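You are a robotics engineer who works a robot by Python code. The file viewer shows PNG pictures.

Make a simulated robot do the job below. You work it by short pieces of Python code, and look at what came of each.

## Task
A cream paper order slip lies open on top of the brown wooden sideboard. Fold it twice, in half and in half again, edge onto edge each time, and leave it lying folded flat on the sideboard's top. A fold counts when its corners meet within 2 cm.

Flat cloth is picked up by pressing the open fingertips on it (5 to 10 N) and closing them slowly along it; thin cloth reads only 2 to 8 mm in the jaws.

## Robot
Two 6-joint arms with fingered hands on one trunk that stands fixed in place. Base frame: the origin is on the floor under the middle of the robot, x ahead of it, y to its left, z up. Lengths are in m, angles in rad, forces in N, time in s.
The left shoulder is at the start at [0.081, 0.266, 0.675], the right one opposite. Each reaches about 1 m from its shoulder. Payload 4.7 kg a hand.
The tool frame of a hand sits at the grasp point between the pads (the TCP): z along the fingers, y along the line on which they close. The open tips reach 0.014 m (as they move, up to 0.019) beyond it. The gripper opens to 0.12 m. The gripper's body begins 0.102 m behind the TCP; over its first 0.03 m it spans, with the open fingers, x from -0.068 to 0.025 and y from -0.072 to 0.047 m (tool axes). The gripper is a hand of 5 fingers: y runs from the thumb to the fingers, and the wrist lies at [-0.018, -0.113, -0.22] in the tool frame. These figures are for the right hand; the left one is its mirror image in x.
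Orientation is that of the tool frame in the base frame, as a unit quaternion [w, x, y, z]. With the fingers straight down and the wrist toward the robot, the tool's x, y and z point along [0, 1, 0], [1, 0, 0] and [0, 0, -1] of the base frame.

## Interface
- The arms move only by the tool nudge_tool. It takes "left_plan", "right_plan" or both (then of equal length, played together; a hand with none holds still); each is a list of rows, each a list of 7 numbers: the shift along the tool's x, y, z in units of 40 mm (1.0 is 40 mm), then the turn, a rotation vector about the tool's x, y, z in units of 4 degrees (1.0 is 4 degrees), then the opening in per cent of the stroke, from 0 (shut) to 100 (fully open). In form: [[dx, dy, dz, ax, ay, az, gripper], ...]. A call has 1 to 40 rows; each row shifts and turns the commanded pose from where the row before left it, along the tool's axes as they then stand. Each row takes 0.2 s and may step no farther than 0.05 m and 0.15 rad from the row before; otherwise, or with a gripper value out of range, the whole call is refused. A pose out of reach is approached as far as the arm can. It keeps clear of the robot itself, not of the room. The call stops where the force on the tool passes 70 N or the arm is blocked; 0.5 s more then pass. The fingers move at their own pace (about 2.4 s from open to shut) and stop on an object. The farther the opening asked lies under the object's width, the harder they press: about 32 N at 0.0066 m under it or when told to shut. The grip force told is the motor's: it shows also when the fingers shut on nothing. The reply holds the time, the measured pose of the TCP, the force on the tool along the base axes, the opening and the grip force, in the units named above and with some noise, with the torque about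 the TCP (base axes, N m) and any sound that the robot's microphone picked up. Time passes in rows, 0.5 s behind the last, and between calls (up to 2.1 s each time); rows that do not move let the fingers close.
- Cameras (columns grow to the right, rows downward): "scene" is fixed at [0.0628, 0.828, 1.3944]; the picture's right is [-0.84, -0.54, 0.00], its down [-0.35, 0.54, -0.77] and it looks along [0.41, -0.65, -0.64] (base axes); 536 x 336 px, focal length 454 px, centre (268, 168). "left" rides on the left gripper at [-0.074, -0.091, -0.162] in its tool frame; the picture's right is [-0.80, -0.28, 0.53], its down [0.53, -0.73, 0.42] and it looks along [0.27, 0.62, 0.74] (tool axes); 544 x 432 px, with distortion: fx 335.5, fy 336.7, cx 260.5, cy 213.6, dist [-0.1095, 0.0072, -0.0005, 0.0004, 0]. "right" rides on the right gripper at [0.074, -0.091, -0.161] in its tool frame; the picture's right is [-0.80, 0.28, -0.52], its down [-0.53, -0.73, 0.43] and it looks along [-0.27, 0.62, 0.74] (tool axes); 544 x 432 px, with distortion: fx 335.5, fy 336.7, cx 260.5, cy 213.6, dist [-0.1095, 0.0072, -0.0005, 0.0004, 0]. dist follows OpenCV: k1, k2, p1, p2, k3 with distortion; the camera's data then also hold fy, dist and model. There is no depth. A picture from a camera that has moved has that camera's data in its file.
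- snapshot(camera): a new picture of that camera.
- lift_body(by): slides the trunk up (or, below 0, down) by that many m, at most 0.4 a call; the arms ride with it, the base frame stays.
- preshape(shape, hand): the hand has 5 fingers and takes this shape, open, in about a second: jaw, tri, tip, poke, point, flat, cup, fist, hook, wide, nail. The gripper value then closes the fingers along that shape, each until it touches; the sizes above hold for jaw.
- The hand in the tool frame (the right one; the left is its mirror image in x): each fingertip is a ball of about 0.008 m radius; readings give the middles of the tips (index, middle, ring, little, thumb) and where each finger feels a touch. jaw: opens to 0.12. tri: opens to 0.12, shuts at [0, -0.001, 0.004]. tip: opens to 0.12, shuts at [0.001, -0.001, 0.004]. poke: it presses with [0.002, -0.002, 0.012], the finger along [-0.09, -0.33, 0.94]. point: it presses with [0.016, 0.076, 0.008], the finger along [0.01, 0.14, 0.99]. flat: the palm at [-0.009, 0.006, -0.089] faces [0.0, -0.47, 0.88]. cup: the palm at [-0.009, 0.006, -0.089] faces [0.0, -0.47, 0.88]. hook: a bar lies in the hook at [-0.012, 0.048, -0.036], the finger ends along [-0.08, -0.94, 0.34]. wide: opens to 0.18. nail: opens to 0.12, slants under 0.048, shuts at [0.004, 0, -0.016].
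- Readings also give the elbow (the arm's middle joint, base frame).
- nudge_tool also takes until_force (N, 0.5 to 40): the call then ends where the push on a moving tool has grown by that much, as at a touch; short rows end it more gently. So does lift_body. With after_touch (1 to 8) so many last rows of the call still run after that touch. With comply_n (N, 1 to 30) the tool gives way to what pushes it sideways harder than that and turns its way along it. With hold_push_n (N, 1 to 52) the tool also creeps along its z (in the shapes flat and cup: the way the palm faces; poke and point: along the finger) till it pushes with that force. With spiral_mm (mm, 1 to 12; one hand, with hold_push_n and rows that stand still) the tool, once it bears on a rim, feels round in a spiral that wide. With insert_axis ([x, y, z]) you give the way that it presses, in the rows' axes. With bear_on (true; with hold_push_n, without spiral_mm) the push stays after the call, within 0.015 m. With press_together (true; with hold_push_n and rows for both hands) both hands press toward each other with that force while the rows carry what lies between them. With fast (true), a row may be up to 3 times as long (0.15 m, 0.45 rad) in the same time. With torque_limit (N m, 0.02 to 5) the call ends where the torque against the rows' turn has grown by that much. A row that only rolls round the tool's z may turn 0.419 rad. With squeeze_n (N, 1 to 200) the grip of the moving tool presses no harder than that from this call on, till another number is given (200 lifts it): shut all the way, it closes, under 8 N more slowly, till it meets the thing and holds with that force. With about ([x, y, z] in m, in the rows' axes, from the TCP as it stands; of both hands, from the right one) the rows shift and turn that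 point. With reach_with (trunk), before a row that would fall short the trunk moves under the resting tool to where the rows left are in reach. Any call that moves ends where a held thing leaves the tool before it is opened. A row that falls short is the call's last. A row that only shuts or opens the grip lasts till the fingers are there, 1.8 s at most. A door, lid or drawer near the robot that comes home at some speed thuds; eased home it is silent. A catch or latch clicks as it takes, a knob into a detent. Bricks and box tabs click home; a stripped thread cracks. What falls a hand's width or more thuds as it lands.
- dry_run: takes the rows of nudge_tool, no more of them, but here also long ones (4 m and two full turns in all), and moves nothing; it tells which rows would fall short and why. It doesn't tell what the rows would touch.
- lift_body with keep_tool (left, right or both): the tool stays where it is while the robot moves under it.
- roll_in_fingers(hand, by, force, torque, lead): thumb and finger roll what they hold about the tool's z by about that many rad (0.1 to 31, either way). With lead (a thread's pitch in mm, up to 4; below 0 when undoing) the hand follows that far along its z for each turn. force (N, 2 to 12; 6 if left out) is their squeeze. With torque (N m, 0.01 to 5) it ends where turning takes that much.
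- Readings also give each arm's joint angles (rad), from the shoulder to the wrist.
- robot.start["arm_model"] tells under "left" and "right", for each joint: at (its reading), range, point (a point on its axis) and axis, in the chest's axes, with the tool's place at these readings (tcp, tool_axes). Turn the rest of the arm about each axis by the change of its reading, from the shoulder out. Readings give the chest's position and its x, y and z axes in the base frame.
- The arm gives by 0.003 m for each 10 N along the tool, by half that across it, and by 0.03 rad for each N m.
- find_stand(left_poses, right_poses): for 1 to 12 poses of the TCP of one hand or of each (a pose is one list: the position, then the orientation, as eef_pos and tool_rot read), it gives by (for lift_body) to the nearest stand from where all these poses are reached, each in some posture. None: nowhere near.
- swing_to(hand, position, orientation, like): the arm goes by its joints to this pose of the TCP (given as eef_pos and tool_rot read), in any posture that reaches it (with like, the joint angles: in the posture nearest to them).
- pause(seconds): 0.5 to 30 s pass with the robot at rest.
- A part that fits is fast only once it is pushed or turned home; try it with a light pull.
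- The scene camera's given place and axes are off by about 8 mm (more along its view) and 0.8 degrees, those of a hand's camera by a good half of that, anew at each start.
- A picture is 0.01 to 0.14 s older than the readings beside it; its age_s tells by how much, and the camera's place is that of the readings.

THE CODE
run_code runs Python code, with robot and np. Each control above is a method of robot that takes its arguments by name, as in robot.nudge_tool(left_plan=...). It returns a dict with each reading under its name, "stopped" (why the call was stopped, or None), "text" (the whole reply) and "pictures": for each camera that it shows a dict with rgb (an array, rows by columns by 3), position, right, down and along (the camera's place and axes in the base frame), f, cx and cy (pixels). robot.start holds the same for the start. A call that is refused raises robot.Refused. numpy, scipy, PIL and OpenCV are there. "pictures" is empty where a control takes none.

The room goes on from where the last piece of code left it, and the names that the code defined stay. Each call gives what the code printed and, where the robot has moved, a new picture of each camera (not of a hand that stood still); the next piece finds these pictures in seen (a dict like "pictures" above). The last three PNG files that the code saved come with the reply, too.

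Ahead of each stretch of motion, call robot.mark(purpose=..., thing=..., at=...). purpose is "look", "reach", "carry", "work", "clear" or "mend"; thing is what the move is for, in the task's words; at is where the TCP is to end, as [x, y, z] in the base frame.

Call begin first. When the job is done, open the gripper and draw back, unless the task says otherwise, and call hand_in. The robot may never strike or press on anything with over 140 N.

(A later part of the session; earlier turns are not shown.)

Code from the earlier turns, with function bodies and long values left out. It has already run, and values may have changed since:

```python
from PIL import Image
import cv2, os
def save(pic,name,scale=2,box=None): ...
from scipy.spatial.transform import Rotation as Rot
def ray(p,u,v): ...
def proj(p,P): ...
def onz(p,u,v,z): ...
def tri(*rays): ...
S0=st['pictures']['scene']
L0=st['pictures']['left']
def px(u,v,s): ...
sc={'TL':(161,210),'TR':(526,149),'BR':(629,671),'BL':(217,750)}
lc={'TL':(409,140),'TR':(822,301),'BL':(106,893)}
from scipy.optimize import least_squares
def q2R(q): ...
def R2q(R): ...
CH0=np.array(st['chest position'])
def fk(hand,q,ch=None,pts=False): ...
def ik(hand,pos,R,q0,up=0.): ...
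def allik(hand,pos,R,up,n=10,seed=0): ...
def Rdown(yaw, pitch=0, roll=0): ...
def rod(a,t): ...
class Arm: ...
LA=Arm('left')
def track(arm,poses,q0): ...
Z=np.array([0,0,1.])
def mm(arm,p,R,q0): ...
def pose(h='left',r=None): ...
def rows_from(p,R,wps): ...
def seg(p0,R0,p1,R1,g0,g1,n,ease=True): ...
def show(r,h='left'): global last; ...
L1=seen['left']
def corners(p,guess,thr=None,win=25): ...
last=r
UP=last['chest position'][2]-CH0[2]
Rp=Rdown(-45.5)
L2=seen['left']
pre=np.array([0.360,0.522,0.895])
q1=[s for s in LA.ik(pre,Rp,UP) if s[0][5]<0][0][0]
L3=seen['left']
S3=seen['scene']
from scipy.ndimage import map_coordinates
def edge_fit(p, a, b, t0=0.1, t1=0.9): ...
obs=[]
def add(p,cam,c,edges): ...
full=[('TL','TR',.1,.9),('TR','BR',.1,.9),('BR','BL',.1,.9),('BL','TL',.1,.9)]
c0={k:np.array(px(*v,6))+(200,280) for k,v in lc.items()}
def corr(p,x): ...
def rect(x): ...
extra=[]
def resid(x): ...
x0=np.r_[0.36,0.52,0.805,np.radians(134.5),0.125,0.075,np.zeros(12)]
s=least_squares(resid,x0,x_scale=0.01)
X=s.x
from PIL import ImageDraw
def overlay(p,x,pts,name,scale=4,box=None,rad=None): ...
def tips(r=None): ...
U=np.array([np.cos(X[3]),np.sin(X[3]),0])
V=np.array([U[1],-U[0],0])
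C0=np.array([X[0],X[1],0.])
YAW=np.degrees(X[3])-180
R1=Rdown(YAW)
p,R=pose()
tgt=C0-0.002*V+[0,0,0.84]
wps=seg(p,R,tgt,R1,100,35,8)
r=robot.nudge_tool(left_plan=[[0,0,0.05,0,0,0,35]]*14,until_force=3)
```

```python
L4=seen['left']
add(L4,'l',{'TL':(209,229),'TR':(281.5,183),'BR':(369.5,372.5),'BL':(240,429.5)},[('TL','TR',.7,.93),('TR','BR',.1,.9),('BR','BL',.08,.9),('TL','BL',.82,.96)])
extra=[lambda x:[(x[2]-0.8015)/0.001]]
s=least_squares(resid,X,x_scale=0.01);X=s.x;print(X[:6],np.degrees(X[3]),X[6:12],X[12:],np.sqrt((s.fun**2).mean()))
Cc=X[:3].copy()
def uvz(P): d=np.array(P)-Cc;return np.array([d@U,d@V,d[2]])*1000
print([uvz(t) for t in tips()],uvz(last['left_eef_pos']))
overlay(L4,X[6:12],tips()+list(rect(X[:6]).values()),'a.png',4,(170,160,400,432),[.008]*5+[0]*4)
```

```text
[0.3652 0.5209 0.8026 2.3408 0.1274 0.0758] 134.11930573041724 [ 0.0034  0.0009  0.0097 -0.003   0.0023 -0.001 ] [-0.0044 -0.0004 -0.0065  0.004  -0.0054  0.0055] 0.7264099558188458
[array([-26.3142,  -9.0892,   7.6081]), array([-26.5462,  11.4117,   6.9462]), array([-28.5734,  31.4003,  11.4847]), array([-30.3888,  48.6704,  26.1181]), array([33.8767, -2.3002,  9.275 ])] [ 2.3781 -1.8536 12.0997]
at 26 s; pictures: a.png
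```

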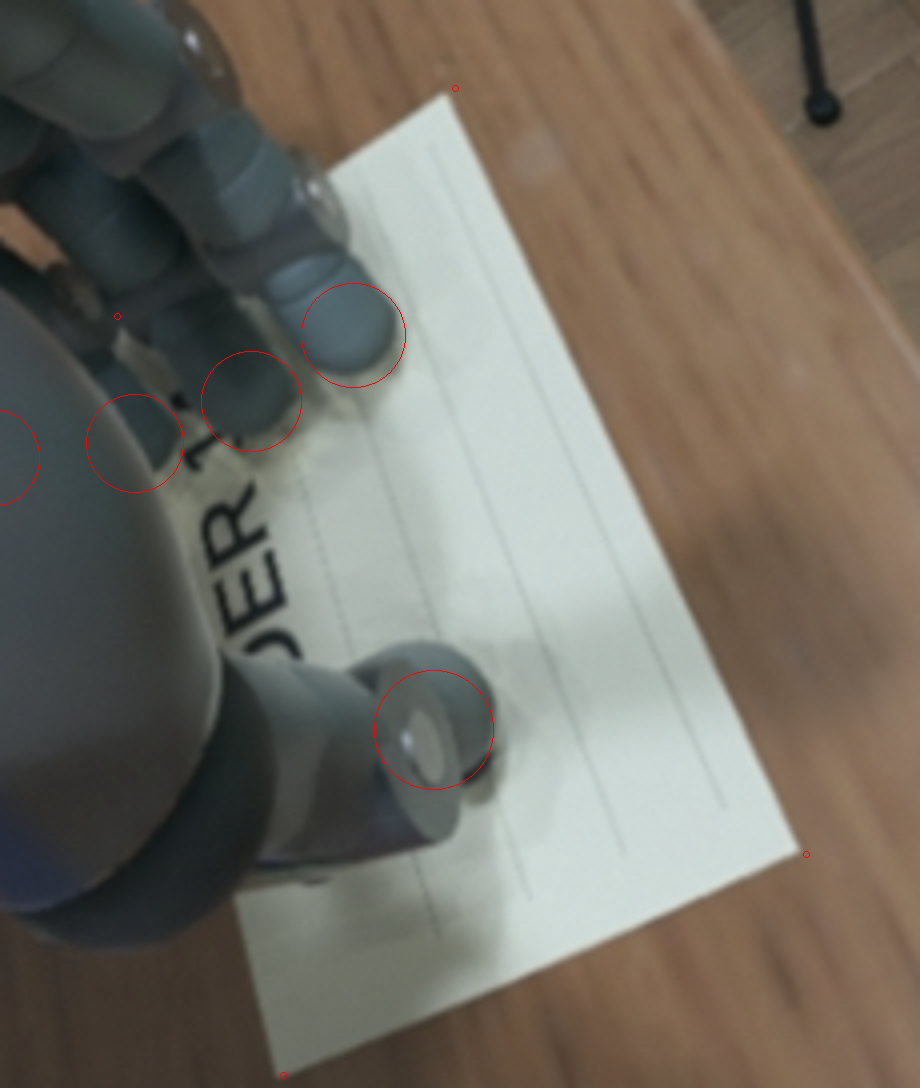

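```python
def B(u,v,box=(170,160),s=4): return np.array(px(u,v,s))+box
for xc in (np.zeros(6),np.array([-0.001,-0.0005,0.0033,-0.0026,0.004,-0.0016]),X[6:12]):
    q=corr(L4,xc);zt=0.8015
    c={k:uvz(onz(q,*B(*v),zt)) for k,v in {'TR':(447,92),'BR':(799,851),'BL':(280,1078)}.items()}
    t={'idx':uvz(onz(q,*B(347,327),zt+0.008)),'mid':uvz(onz(q,*B(245,390),zt+0.008)),'th':uvz(onz(q,*B(425,712),zt+0.01))}
    print(c,t,'paper mid',(c['TR'][0]+c['BR'][0])/2,'tips mid',(t['idx'][0]+t['th'][0])/2)
S4=seen['scene']
a=np.hstack([S3['rgb'][290:336,185:260],S4['rgb'][290:336,185:260]]);Image.fromarray(a).resize((1500,460),Image.BICUBIC).save('b.png')
```

```text
{'TR': array([-70.0501, -34.385 ,  -1.1003]), 'BR': array([ 65.5825, -34.5446,  -1.1003]), 'BL': array([65.8599, 46.191 , -1.1003])} {'idx': array([-32.1343,  -4.3632,   6.8997]), 'mid': array([-32.5424,  17.0785,   6.8997]), 'th': array([31.5706,  2.589 ,  8.8997])} paper mid -2.233793048374352 tips mid -0.28181163511712626
{'TR': array([-69.8239, -33.9458,  -1.1003]), 'BR': array([ 63.8691, -34.1011,  -1.1003]), 'BL': array([64.249 , 45.582 , -1.1003])} {'idx': array([-32.3877,  -4.3698,   6.8997]), 'mid': array([-32.7212,  16.7317,   6.8997]), 'th': array([30.3483,  2.5244,  8.8997])} paper mid -2.9773955993138586 tips mid -1.019710364795941
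{'TR': array([-64.7747, -36.4194,  -1.1003]), 'BR': array([ 63.1709, -36.6419,  -1.1003]), 'BL': array([63.5518, 39.6719, -1.1003])} {'idx': array([-28.7041,  -8.2783,   6.8997]), 'mid': array([-29.0382,  11.8938,   6.8997]), 'th': array([31.2549, -1.775 ,  8.8997])} paper mid -0.8019079461705623 tips mid 1.2753887128595398
at 26 s; pictures: b.png
```

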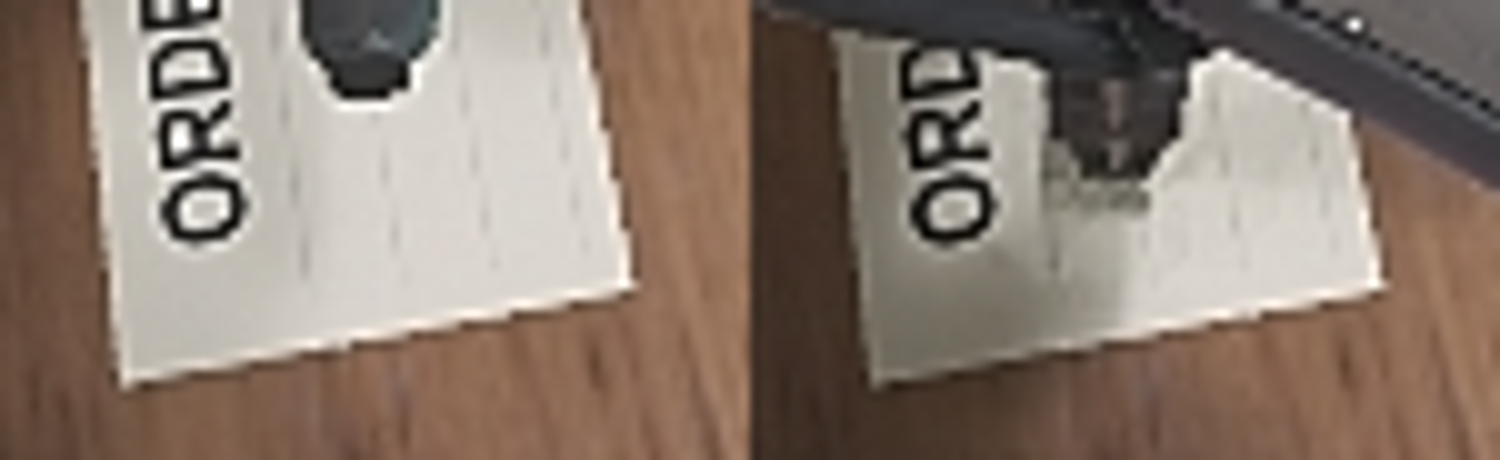

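```python
robot.mark(purpose='work',thing='order slip, first fold',at=[0.362,0.521,0.812])
rows=[[0,0,0,0,0,0,35]]*5+[[0,0,0,0,0,0,g] for g in (32,29,26,23,20)]
r=robot.nudge_tool(left_plan=rows,hold_push_n=7,bear_on=True);show(r)
def look(box=(170,160,400,432),s=4):
    save(robot.snapshot(camera='left')['pictures']['left'],'a.png',s,box)
look()
```

```text
t 30.2 stopped None
   left_eef_pos: [0.3638, 0.5196, 0.8131]
   left_tool_rot: [0.002, 0.926, 0.378, 0.002]
   left_ft_force: [0.0, -1.0, 7.5]
   left_mean force: [0.12, 0.11, 6.18]
   left_still pressing with: 7
   left_ft_torque: [-0.06, -0.01, 0.01]
   left_finger_gap: 0.0158
   left_grasp_force: 2.5
   left_shape: jaw
   left_fingertips: [[-0.0074, 0.0124, 0.0025], [0.0131, 0.0156, 0.0044], [0.0332, 0.0123, 0.0008], [0.0504, 0.0145, -0.015], [0.001, -0.0099, 0.0025]]
   left_touch: [[-0.0112, 0.0112, 0.0132], -, -, -, [-0.005, -0.0125, 0.013]]
   left_joint angles: [-0.358, 0.977, 0.0, 1.817, 1.45, -0.906, -0.92]
   left_elbow: [-0.0223, 0.6184, 1.1192]
   left joints allow a turn about the tool's z of: [1.396, -2.443]
   trunk travel left (down, up): [-0.823, 0.117]
   chest position: [0.0046, 0.0025, 1.3467]
at 30 s; pictures: scene, left, a.png
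```

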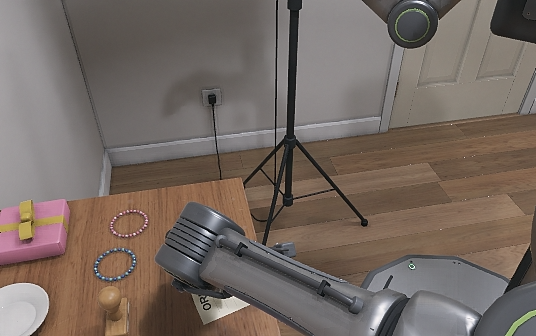

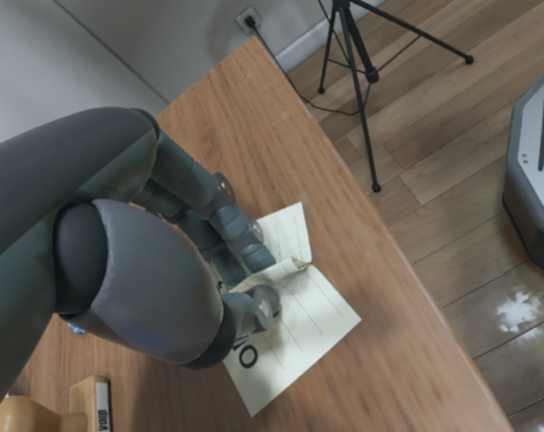

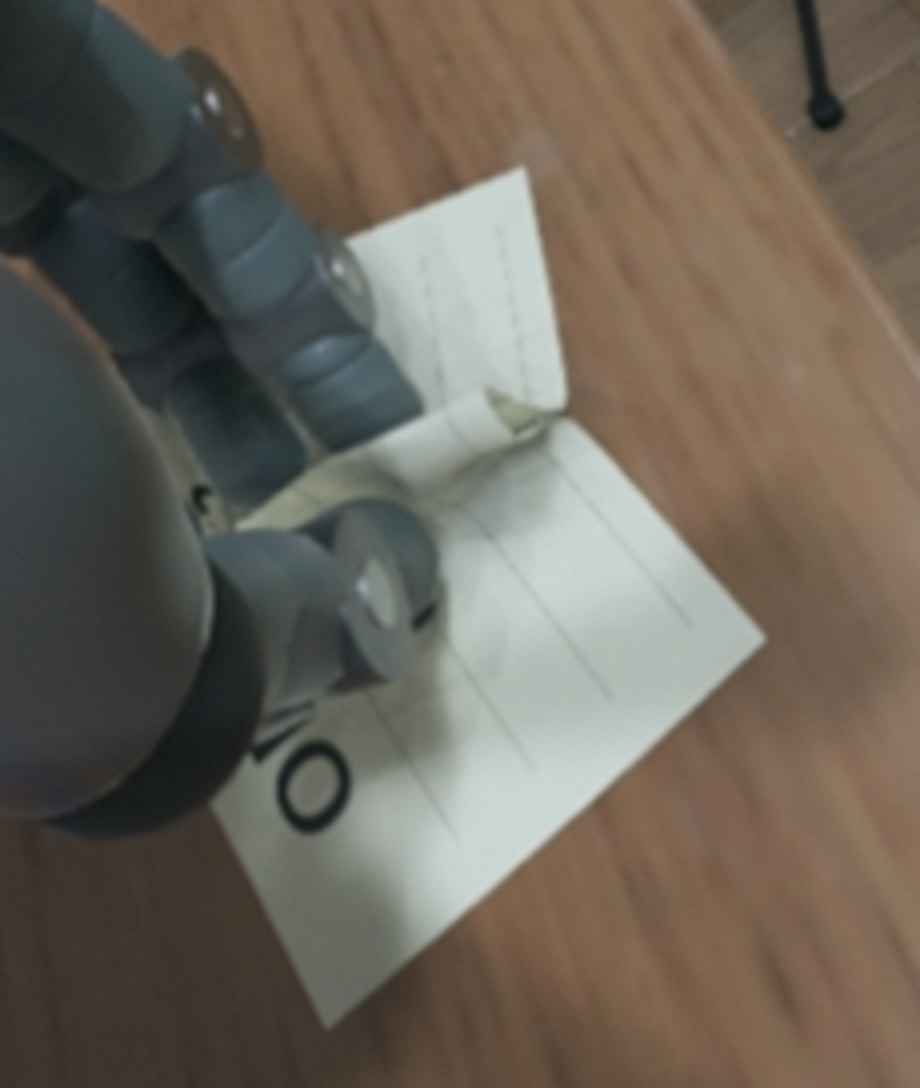

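```python
L5=robot.snapshot(camera='left')['pictures']['left']
XC=X[6:12].copy()
q=corr(L5,XC)
for k,v in {'TR':(525,165),'Tedge':(345,238),'pleatbaseT':(567,405),'pleatbaseB':(570,420),'BR':(767,638),'BL':(328,1030),'Ledge':(212,803)}.items(): print(k,uvz(onz(q,*B(*v),0.8015)))
print([uvz(t) for t in tips()])
def avg(n=6,cam='left'):
    ps=[robot.snapshot(camera=cam)['pictures'][cam] for _ in range(n)];p=dict(ps[-1]);p['rgb']=np.mean([x['rgb'] for x in ps],0).astype(np.uint8);return p
L5=avg()
save(L5,'a.png',10,(215,230,335,330))
```

```text
TR [-40.9235 -44.0816  -1.1003]
Tedge [-48.7541 -11.5579  -1.1003]
pleatbaseT [ -1.1189 -34.3706  -1.1003]
pleatbaseB [  1.1387 -33.8821  -1.1003]
BR [ 40.1109 -45.2452  -1.1003]
BL [60.3602 28.2007 -1.1003]
Ledge [25.9644 37.8595 -1.1003]
[array([-12.3574,  -9.3175,   8.0482]), array([-15.5986,  11.1817,   6.2098]), array([-12.3105,  31.2788,   9.8366]), array([-14.4543,  48.4409,  25.6855]), array([ 9.9294, -0.8832,  7.9503])]
at 30 s; pictures: a.png
```

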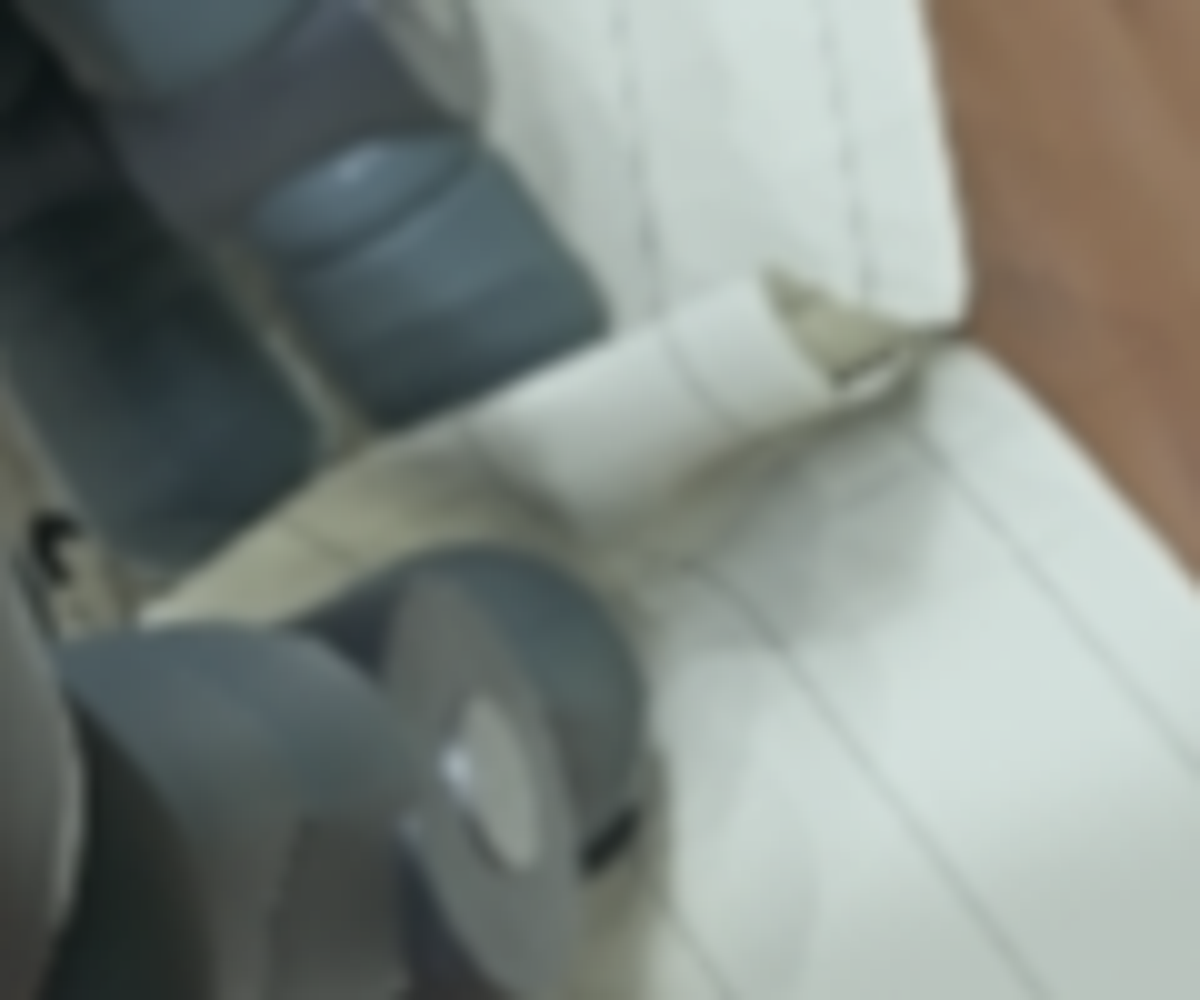

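```python
robot.mark(purpose='work',thing='order slip, first fold',at=[0.364,0.52,0.868])
rows=[[0,0,0,0,0,0,g] for g in (10,6,2,0,0)]
r=robot.nudge_tool(left_plan=rows,hold_push_n=5,squeeze_n=12);show(r)
save(r['pictures']['left'],'b.png',4,(170,160,400,432))
p,R=pose()
r=robot.nudge_tool(left_plan=rows_from(p,R,seg(p,R,p+[0,0,0.055],R,0,0,9)));show(r)
look()
```

```text
t 31.6 stopped None
   left_eef_pos: [0.3639, 0.5193, 0.8135]
   left_tool_rot: [0.001, 0.926, 0.378, 0.003]
   left_ft_force: [0.7, -0.6, 6.0]
   left_mean force: [1.13, -0.69, 5.58]
   left_ft_torque: [-0.02, -0.04, 0.02]
   left_finger_gap: 0.0095
   left_grasp_force: 12.0
   left_shape: jaw
   left_fingertips: [[-0.0071, 0.0098, 0.0034], [0.0133, 0.0108, 0.0029], [0.0325, 0.0094, 0.0002], [0.0493, 0.0103, -0.0133], [-0.0017, -0.0046, 0.0018]]
   left_joint angles: [-0.358, 0.979, 0.0, 1.82, 1.447, -0.904, -0.918]
   left_elbow: [-0.0223, 0.6184, 1.1192]
   left joints allow a turn about the tool's z of: [1.396, -2.443]
   trunk travel left (down, up): [-0.823, 0.117]
   chest position: [0.0048, 0.0026, 1.3466]
Traceback (most recent call last):
  File "code23", line 4, in <module>
    save(r['pictures']['left'],'b.png',4,(170,160,400,432))
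         ~~~~~~~~~~~~~^^^^^^^^
KeyError: 'left'
at 32 s; pictures: scene, left
```

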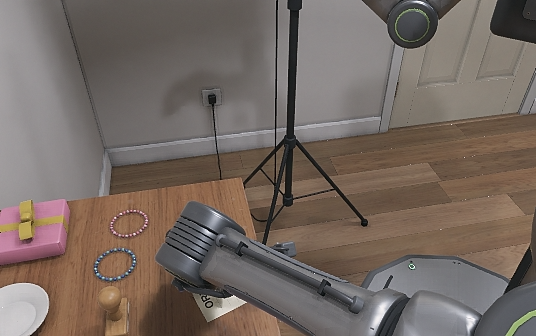

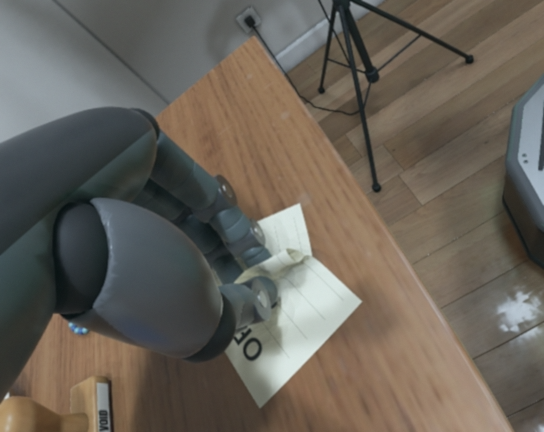

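```python
look();os.rename('a.png','b.png')
p,R=pose()
r=robot.nudge_tool(left_plan=rows_from(p,R,seg(p,R,p+[0,0,0.055],R,0,0,9)));show(r)
look()
```

```text
t 33.7 stopped None
   left_eef_pos: [0.3623, 0.5201, 0.8668]
   left_tool_rot: [-0.001, 0.926, 0.378, 0.002]
   left_ft_force: [-0.5, -0.4, 0.0]
   left_ft_torque: [0.04, 0.02, -0.03]
   left_finger_gap: 0.0093
   left_grasp_force: 12.0
   left_shape: jaw
   left_fingertips: [[-0.0073, 0.011, 0.0041], [0.0133, 0.0108, 0.0029], [0.0325, 0.0094, 0.0002], [0.0502, 0.0102, -0.0145], [-0.0017, -0.0046, 0.0018]]
   left_joint angles: [-0.4, 1.131, 0.0, 1.932, 1.506, -0.843, -0.801]
   left_elbow: [-0.0203, 0.6487, 1.1759]
   left joints allow a turn about the tool's z of: [1.396, -2.094]
   trunk travel left (down, up): [-0.823, 0.117]
   chest position: [0.0038, 0.0028, 1.3459]
at 34 s; pictures: scene, left, b.png, a.png
```

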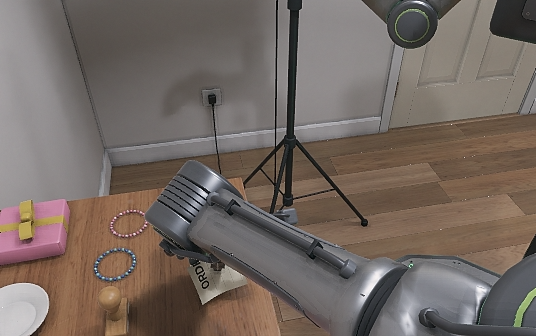

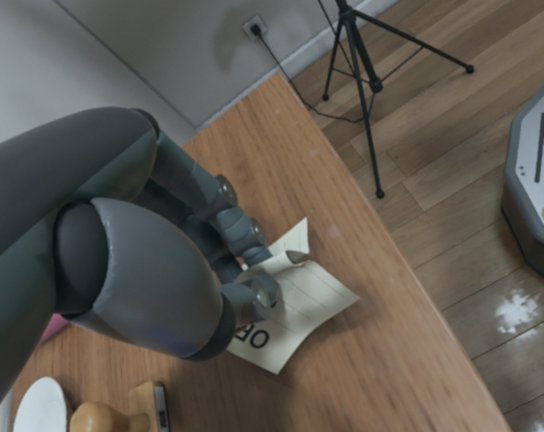

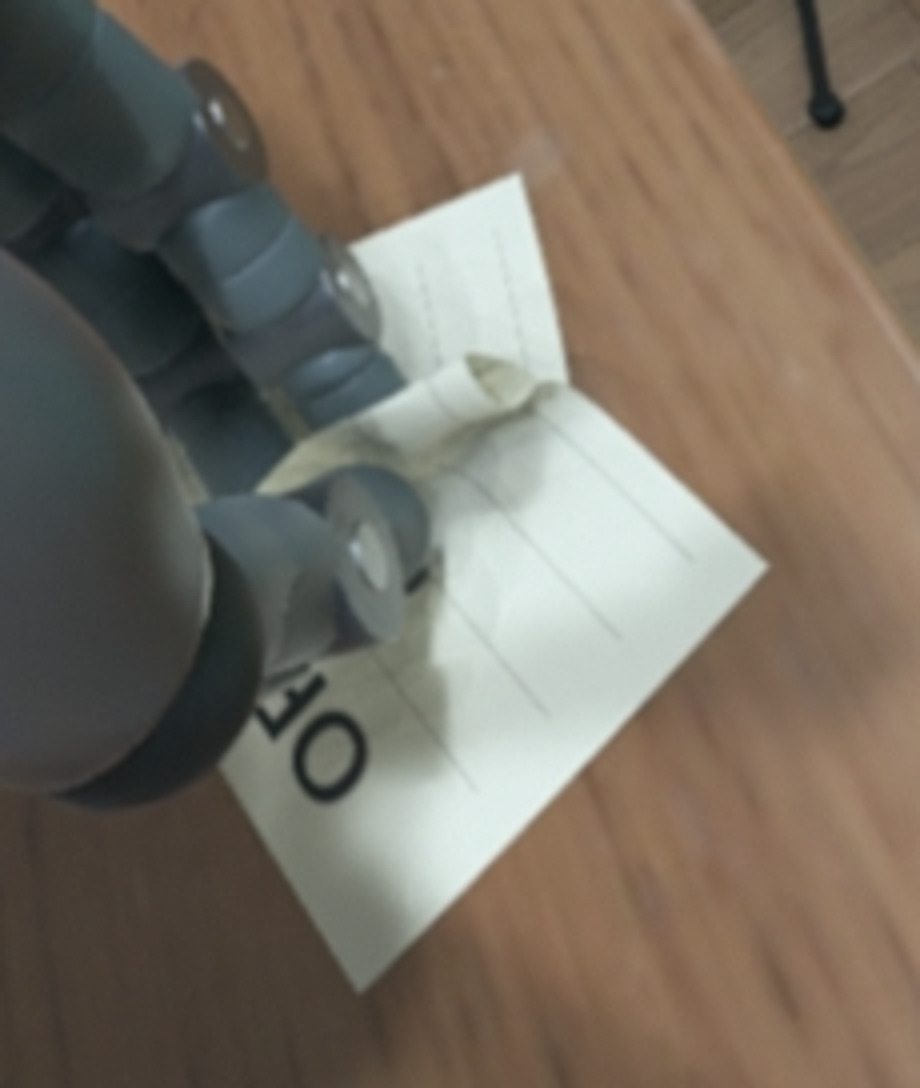

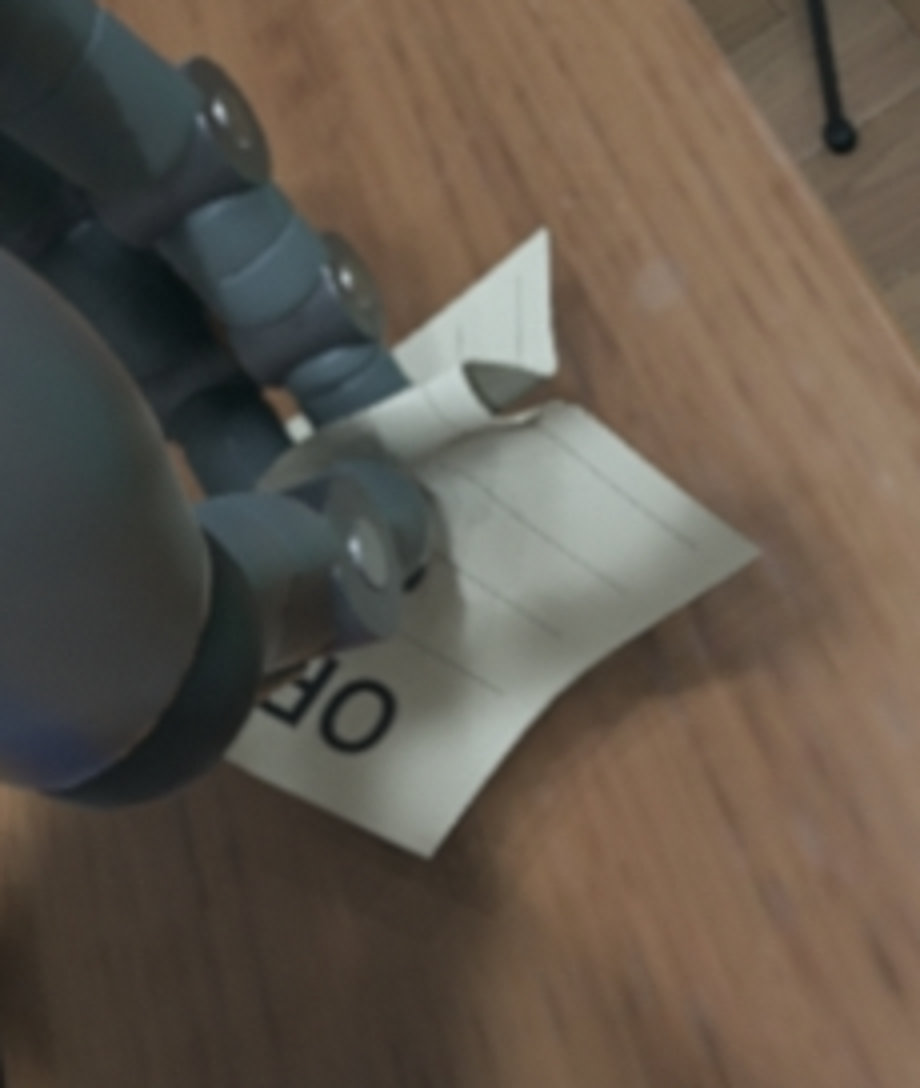

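```python
L6=avg();S6=avg(6,'scene');XS=X[12:18].copy()
save(S6,'b.png',12,(180,245,265,320))
save(L6,'a.png',7,(215,205,375,385))
ql,qs=corr(L6,XC),corr(S6,XS)
for k,a,b in (('BR',(763,552),(247.5,281)),('BL',(430,858),(203,305))):
    P,e=tri(ray(ql,*B(*a)),ray(qs,*b));print(k,uvz(P),e)
print([uvz(t) for t in tips()])
```

```text
BR [ 23.557  -45.8128  34.5201] [np.float64(0.0007231043114657551), np.float64(0.0007231043114658132)]
BL [37.37   24.7405 16.9249] [np.float64(0.0009130930321668987), np.float64(0.0009130930321668547)]
[array([-9.5353, -9.9218, 60.0635]), array([-9.3673, 10.6729, 61.3554]), array([-7.9976, 29.8628, 64.1414]), array([-8.8296, 47.4958, 78.9199]), array([ 6.0553, -4.3083, 62.3937])]
at 34 s; pictures: b.png, a.png
```

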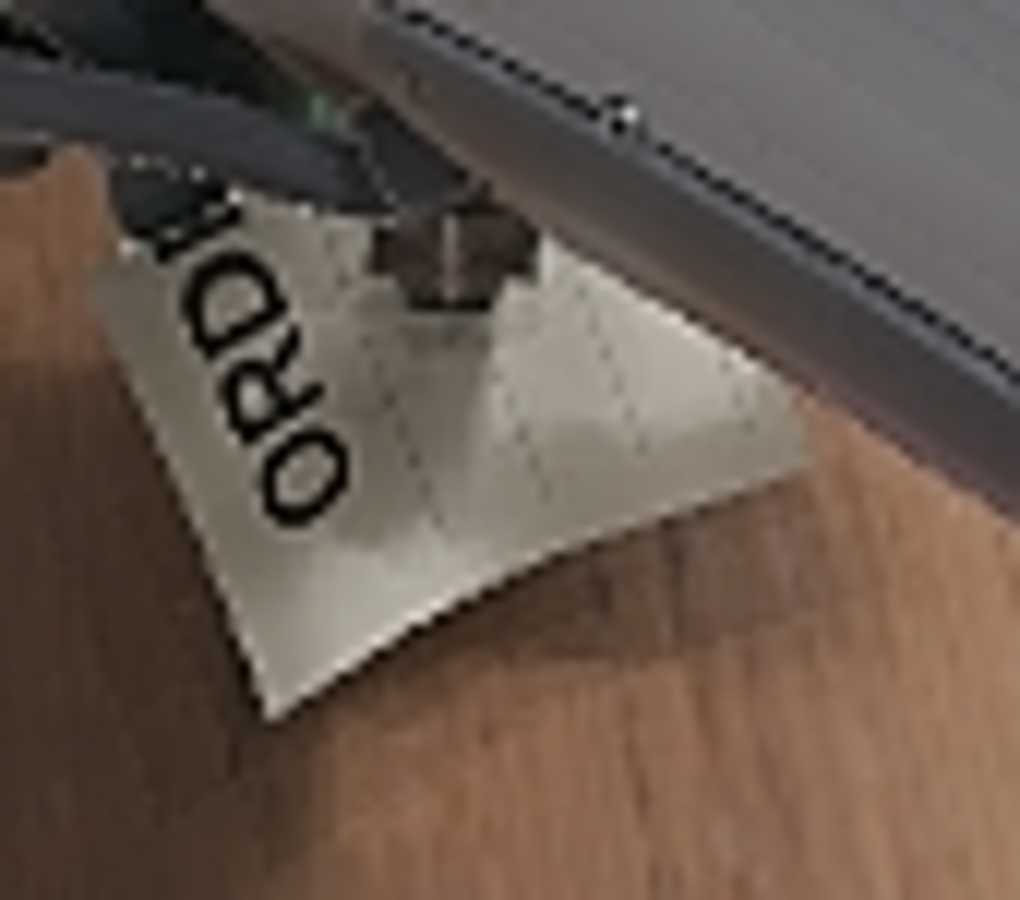

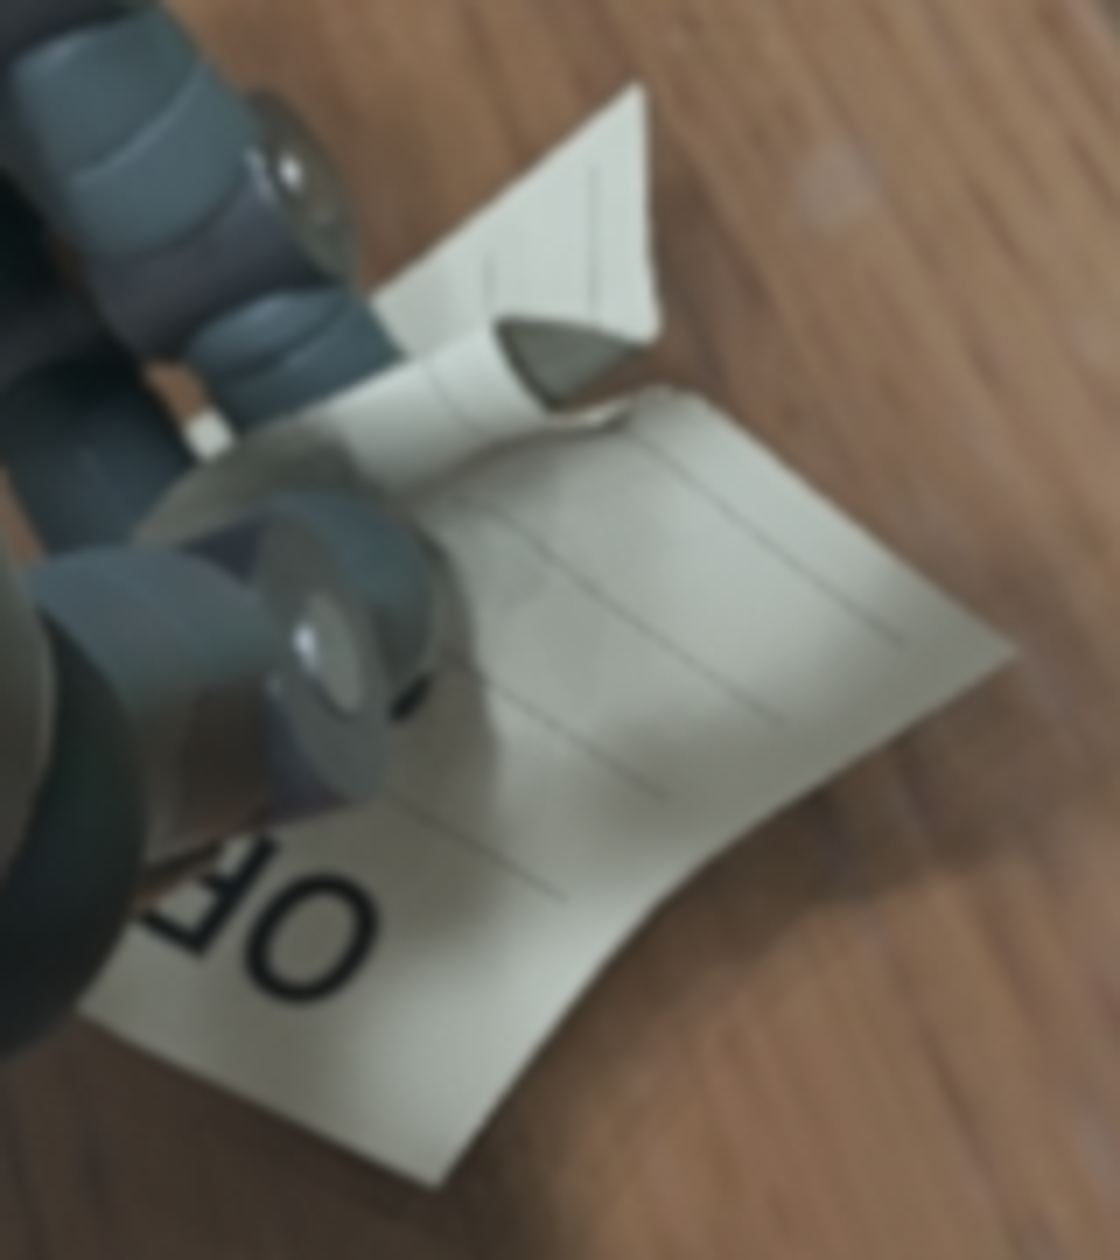

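```python
def W(u,v,z): return np.array([Cc[0],Cc[1],0.8015])+(u*U+v*V+z*Z)/1000
def uvz(P): d=np.array(P)-[Cc[0],Cc[1],0.8015];return np.array([d@U,d@V,d[2]])*1000
p,R=pose();Y2=YAW+90
wps=[];N=17
for i in range(1,N+1):
    t=i/N;t=0.5*t+0.5*(3*t*t-2*t**3)
    wps.append((p+(W(0,12,70)-p)*t+Z*0.006*np.sin(np.pi*t),Rdown(YAW+90*t,-62*t),0))
wB=seg(wps[-1][0],wps[-1][1],W(0,-25,27),Rdown(Y2,-50),0,0,10)
rows=rows_from(p,R,wps+wB);d=robot.dry_run(left_plan=rows);print(d['text'])
tr=track(LA,[(w[0],w[1],UP) for w in wps+wB],last['left_joint angles'])
for o in tr[::3]:
    P=fk('left',o[0],CH0+[0,0,UP],True)[2];print(np.round(o[0],2),round(o[1],2),'wrist',uvz(P[5]),'elbow',uvz(P[3]))
q=corr(L2,XC)
for uv in ((349,410),(373,420),(369,431)): print('pad',uvz(onz(q,*uv,0.815)))
q=corr(L3,XC)
for uv in ((290,88),(400,255),(505,428)): print('edge',uvz(onz(q,*uv,0.8015)))
```

```text
every row is in reach
left fingertips at the last pose, as now bent (base frame): [[0.36, 0.506, 0.834], [0.346, 0.52, 0.835], [0.329, 0.532, 0.835], [0.31, 0.536, 0.845], [0.347, 0.501, 0.824]]
[-0.42  1.14  0.    1.92  1.54 -0.77 -0.79] 0.59 wrist [123.7049   9.1598 282.1185] elbow [ 366.8723 -188.7825  377.1377]
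[-0.55  1.13  0.    1.96  1.55 -0.45 -0.69] 0.56 wrist [155.1591 -27.9625 262.4956] elbow [ 389.113  -219.1579  389.1848]
[-0.66  1.    0.    2.02  0.75 -0.14  0.13] 0.49 wrist [169.5687 -93.8719 227.3199] elbow [ 401.903  -280.7267  363.1192]
[-0.68  0.72  0.    2.07 -0.89 -0.28  1.6 ] 0.45 wrist [ 144.3585 -167.2802  178.4268] elbow [ 374.351  -372.9031  288.69  ]
[-0.63  0.41  0.    2.03 -1.42 -0.49  1.87] 0.49 wrist [  87.5715 -217.2552  125.666 ] elbow [ 298.3431 -451.9548  214.153 ]
[-0.55  0.22  0.    1.93 -1.76 -0.7   2.01] 0.59 wrist [  31.1436 -234.7605   83.0043] elbow [ 225.7086 -482.6023  172.7799]
[-0.54  0.17  0.    1.91 -1.78 -0.74  2.  ] 0.57 wrist [  17.7545 -241.2545   74.663 ] elbow [ 209.0385 -490.8816  166.5199]
[-0.56  0.15  0.    1.93 -1.7  -0.7   1.93] 0.55 wrist [  17.7515 -252.6507   77.7143] elbow [ 206.9782 -504.0178  169.0835]
[-0.58  0.13  0.    1.95 -1.61 -0.67  1.84] 0.53 wrist [  17.748  -262.7561   80.5957] elbow [ 204.8314 -515.8306  171.6615]
pad [105.1971 115.6737  13.5   ]
pad [100.7711  50.8995  13.5   ]
pad [129.1887  51.3285  13.5   ]
edge [-251.5116  -81.2114    0.    ]
edge [ -7.5624 -80.4774   0.    ]
edge [115.9653 -80.9398   0.    ]
at 34 s; pictures: scene
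```

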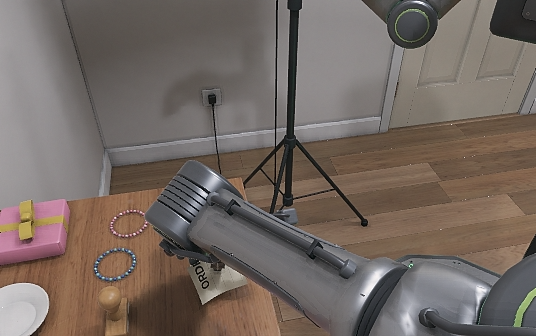

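```python
p,R=pose();wps=[];N=18
for i in range(1,N+1):
    t=i/N;t=0.5*t+0.5*(3*t*t-2*t**3)
    wps.append((p+(W(0,12,70)-p)*t+Z*0.006*np.sin(np.pi*t),Rdown(YAW+90*(1-(1-t)**1.3),-62*t**1.6),0))
rows=rows_from(p,R,wps);A=np.array(rows);print(np.radians(np.linalg.norm(A[:,3:6],axis=1).max()*4))
tr=track(LA,[(w[0],w[1],UP) for w in wps],last['left_joint angles']);Q=np.array([o[0] for o in tr]);print(np.abs(np.diff(Q,axis=0)).max(0),min(o[1] for o in tr))
d=robot.dry_run(left_plan=rows);print(d['text'][:60])
if d['text'].startswith('every'):
    robot.mark(purpose='work',thing='order slip, first fold',at=W(0,-25,27).tolist())
    r=robot.nudge_tool(left_plan=rows);show(r)
    def look2(lbox=(170,160,420,432),sbox=(170,225,300,336)):
        global LP,SP
        LP=avg(4);SP=avg(4,'scene');save(LP,'a.png',4,lbox);save(SP,'b.png',8,sbox)
    look2()
```

```text
0.13955155904266436
[0.0355 0.1178 0.     0.0558 0.2795 0.0723 0.2851] 0.3189943077188526
every row is in reach
left fingertips at the last pose, as n
t 37.7 stopped None
   left_eef_pos: [0.3738, 0.5294, 0.8722]
   left_tool_rot: [0.199, 0.329, 0.792, 0.473]
   left_ft_force: [-0.6, -0.7, 0.7]
   left_ft_torque: [0.02, 0.03, -0.01]
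   left_finger_gap: 0.0092
   left_grasp_force: 12.6
   left_shape: jaw
   left_fingertips: [[-0.0073, 0.011, 0.0041], [0.0133, 0.0108, 0.0029], [0.0325, 0.0094, 0.0002], [0.0502, 0.0102, -0.0145], [-0.0017, -0.0046, 0.0018]]
   left_joint angles: [-0.532, 0.175, 0.0, 1.895, -1.82, -0.761, 2.032]
   left_elbow: [-0.1288, 0.3294, 0.967]
   left joints allow a turn about the tool's z of: [1.047, -2.094]
   trunk travel left (down, up): [-0.823, 0.117]
   chest position: [0.0019, 0.0023, 1.3465]
at 38 s; pictures: scene, left, a.png, b.png
```

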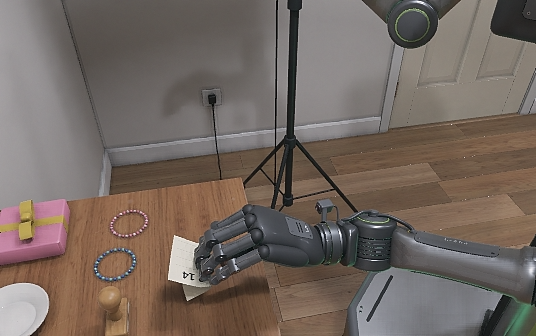

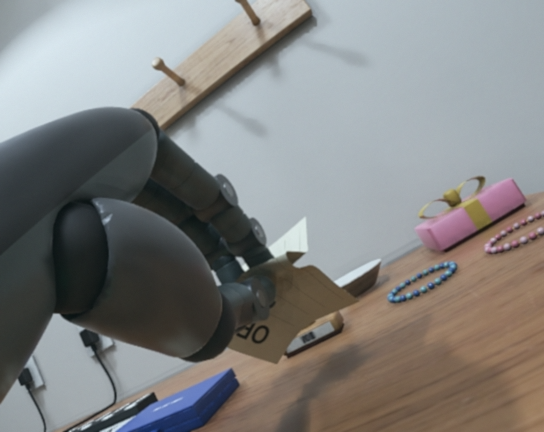

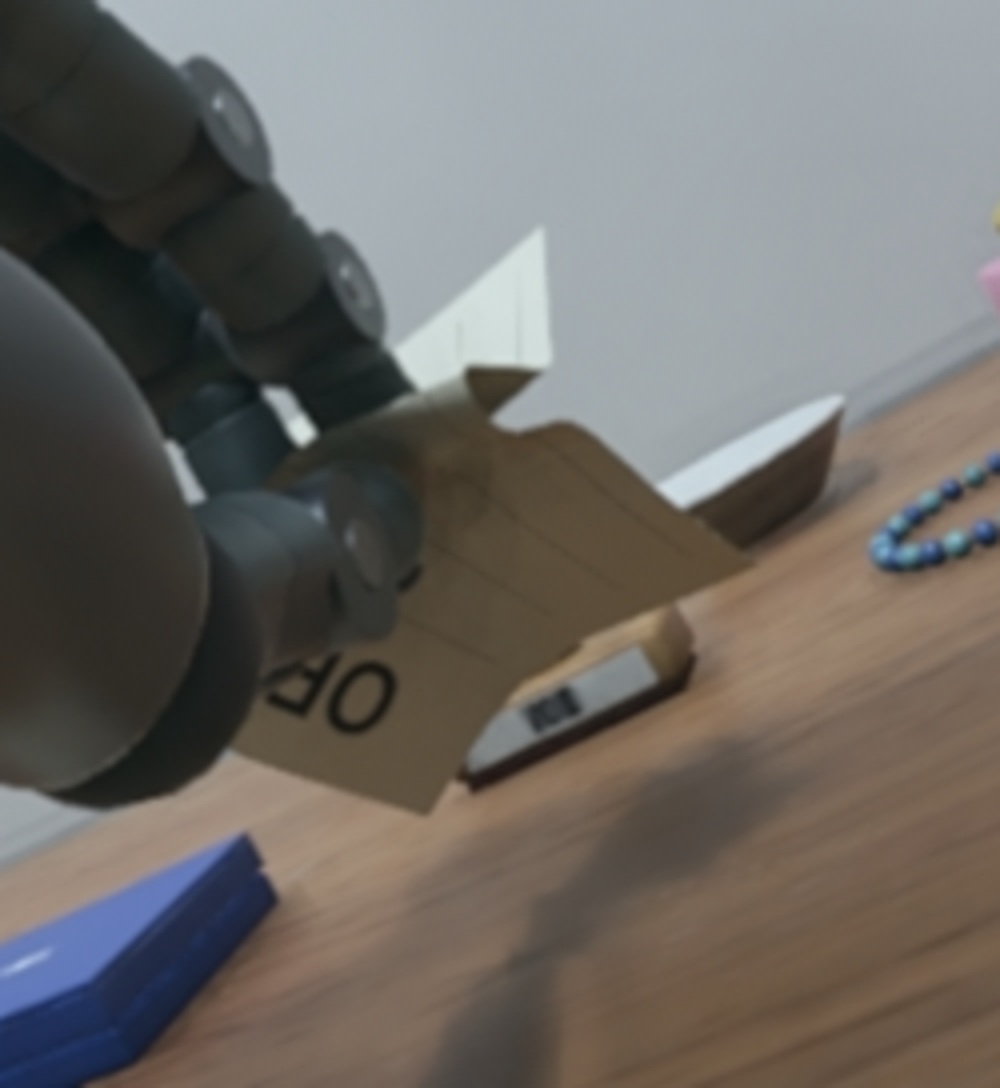

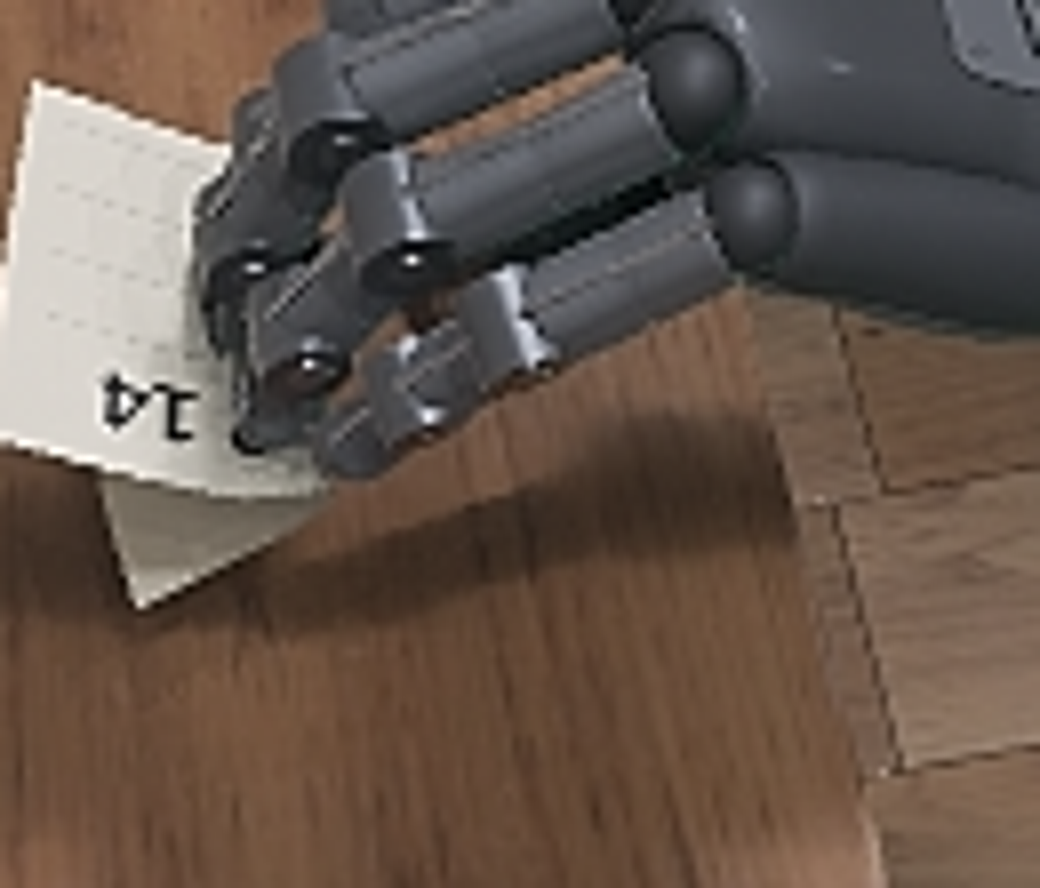

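```python
save(SP,'b.png',12,(155,225,235,310))
def T(a,b,lbox=(170,160),ls=4,sbox=(170,225),ss=8):
    P,e=tri(ray(corr(LP,XC),*B(*a,lbox,ls)),ray(corr(SP,XS),*B(*b,sbox,ss)));return np.round(uvz(P),1),round(e[0]*1000,1)
print('TR',T((543,225),(35,80)));print('BL',T((428,815),(140,608)));print('BR',T((755,563),(-5,268)))
print([uvz(t) for t in tips()])
```

```text
TR (array([-39.6,  52.3,  91.9]), np.float64(0.5))
BL (array([26.1, 46.5, 18.2]), np.float64(0.1))
BR (array([-42.5,  66.6,  30.6]), np.float64(5.6))
[array([-7.2057, 20.9419, 78.4841]), array([13.3905, 19.7007, 78.793 ]), array([32.5772, 16.5766, 78.7592]), array([50.253 ,  3.9245, 86.3426]), array([-1.697 , 11.5166, 65.8023])]
at 38 s; pictures: b.png
```

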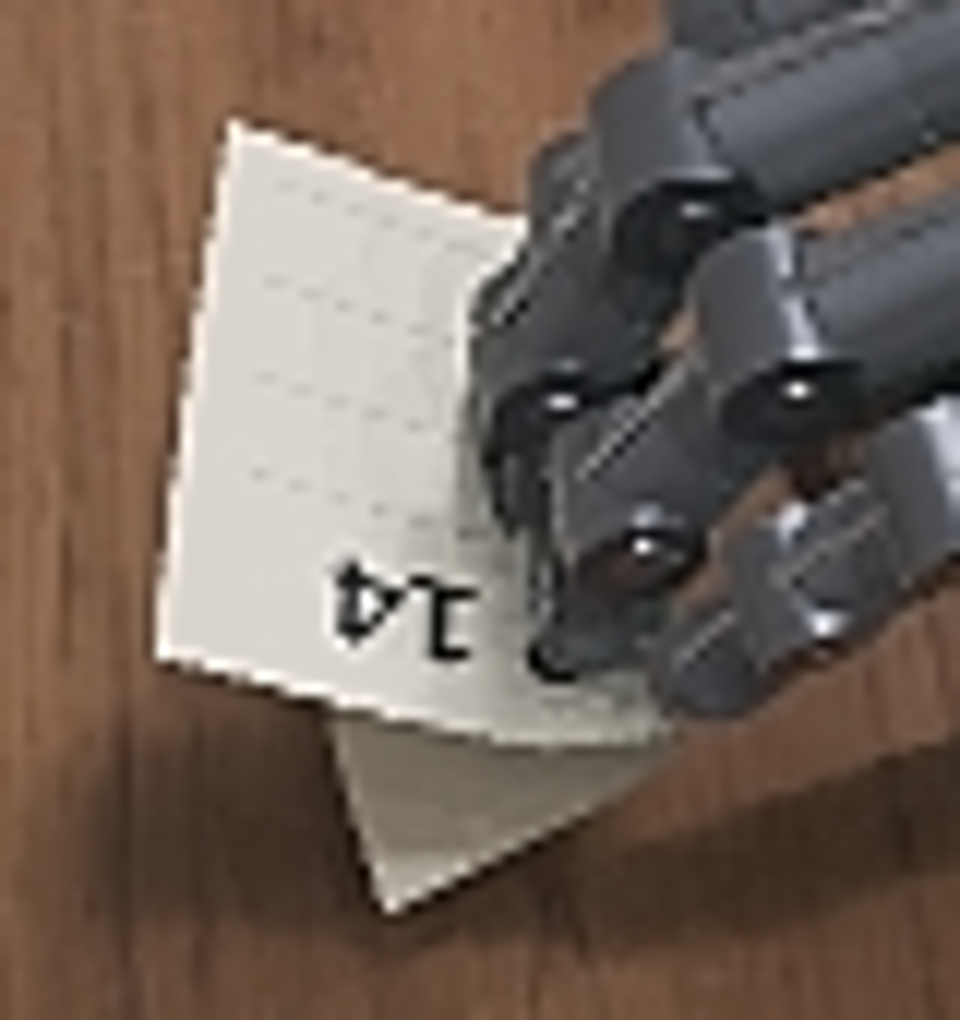

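```python
p,R=pose()
r=robot.nudge_tool(left_plan=rows_from(p,R,seg(p,R,W(0,-22,25),Rdown(Y2,-50),0,0,11)),until_force=4);show(r)
print(uvz(last['left_eef_pos']))
look2(sbox=(160,225,290,336))
```

```text
t 40.8 stopped None
   left_eef_pos: [0.3493, 0.5042, 0.8263]
   left_tool_rot: [0.164, 0.35, 0.835, 0.391]
   left_ft_force: [0.6, 0.0, 0.5]
   left_ft_torque: [0.01, -0.02, 0.0]
   left_finger_gap: 0.0092
   left_grasp_force: 12.2
   left_shape: jaw
   left_fingertips: [[-0.0073, 0.011, 0.0041], [0.0133, 0.0108, 0.0029], [0.0325, 0.0094, 0.0002], [0.0502, 0.0102, -0.0145], [-0.0017, -0.0046, 0.0018]]
   left_joint angles: [-0.586, 0.122, 0.0, 1.937, -1.597, -0.658, 1.831]
   left_elbow: [-0.1496, 0.3047, 0.9746]
   left joints allow a turn about the tool's z of: [0.873, -2.094]
   trunk travel left (down, up): [-0.823, 0.117]
   chest position: [0.0017, 0.0021, 1.3465]
[ -0.7771 -23.04    24.8   ]
at 41 s; pictures: scene, left, a.png, b.png
```

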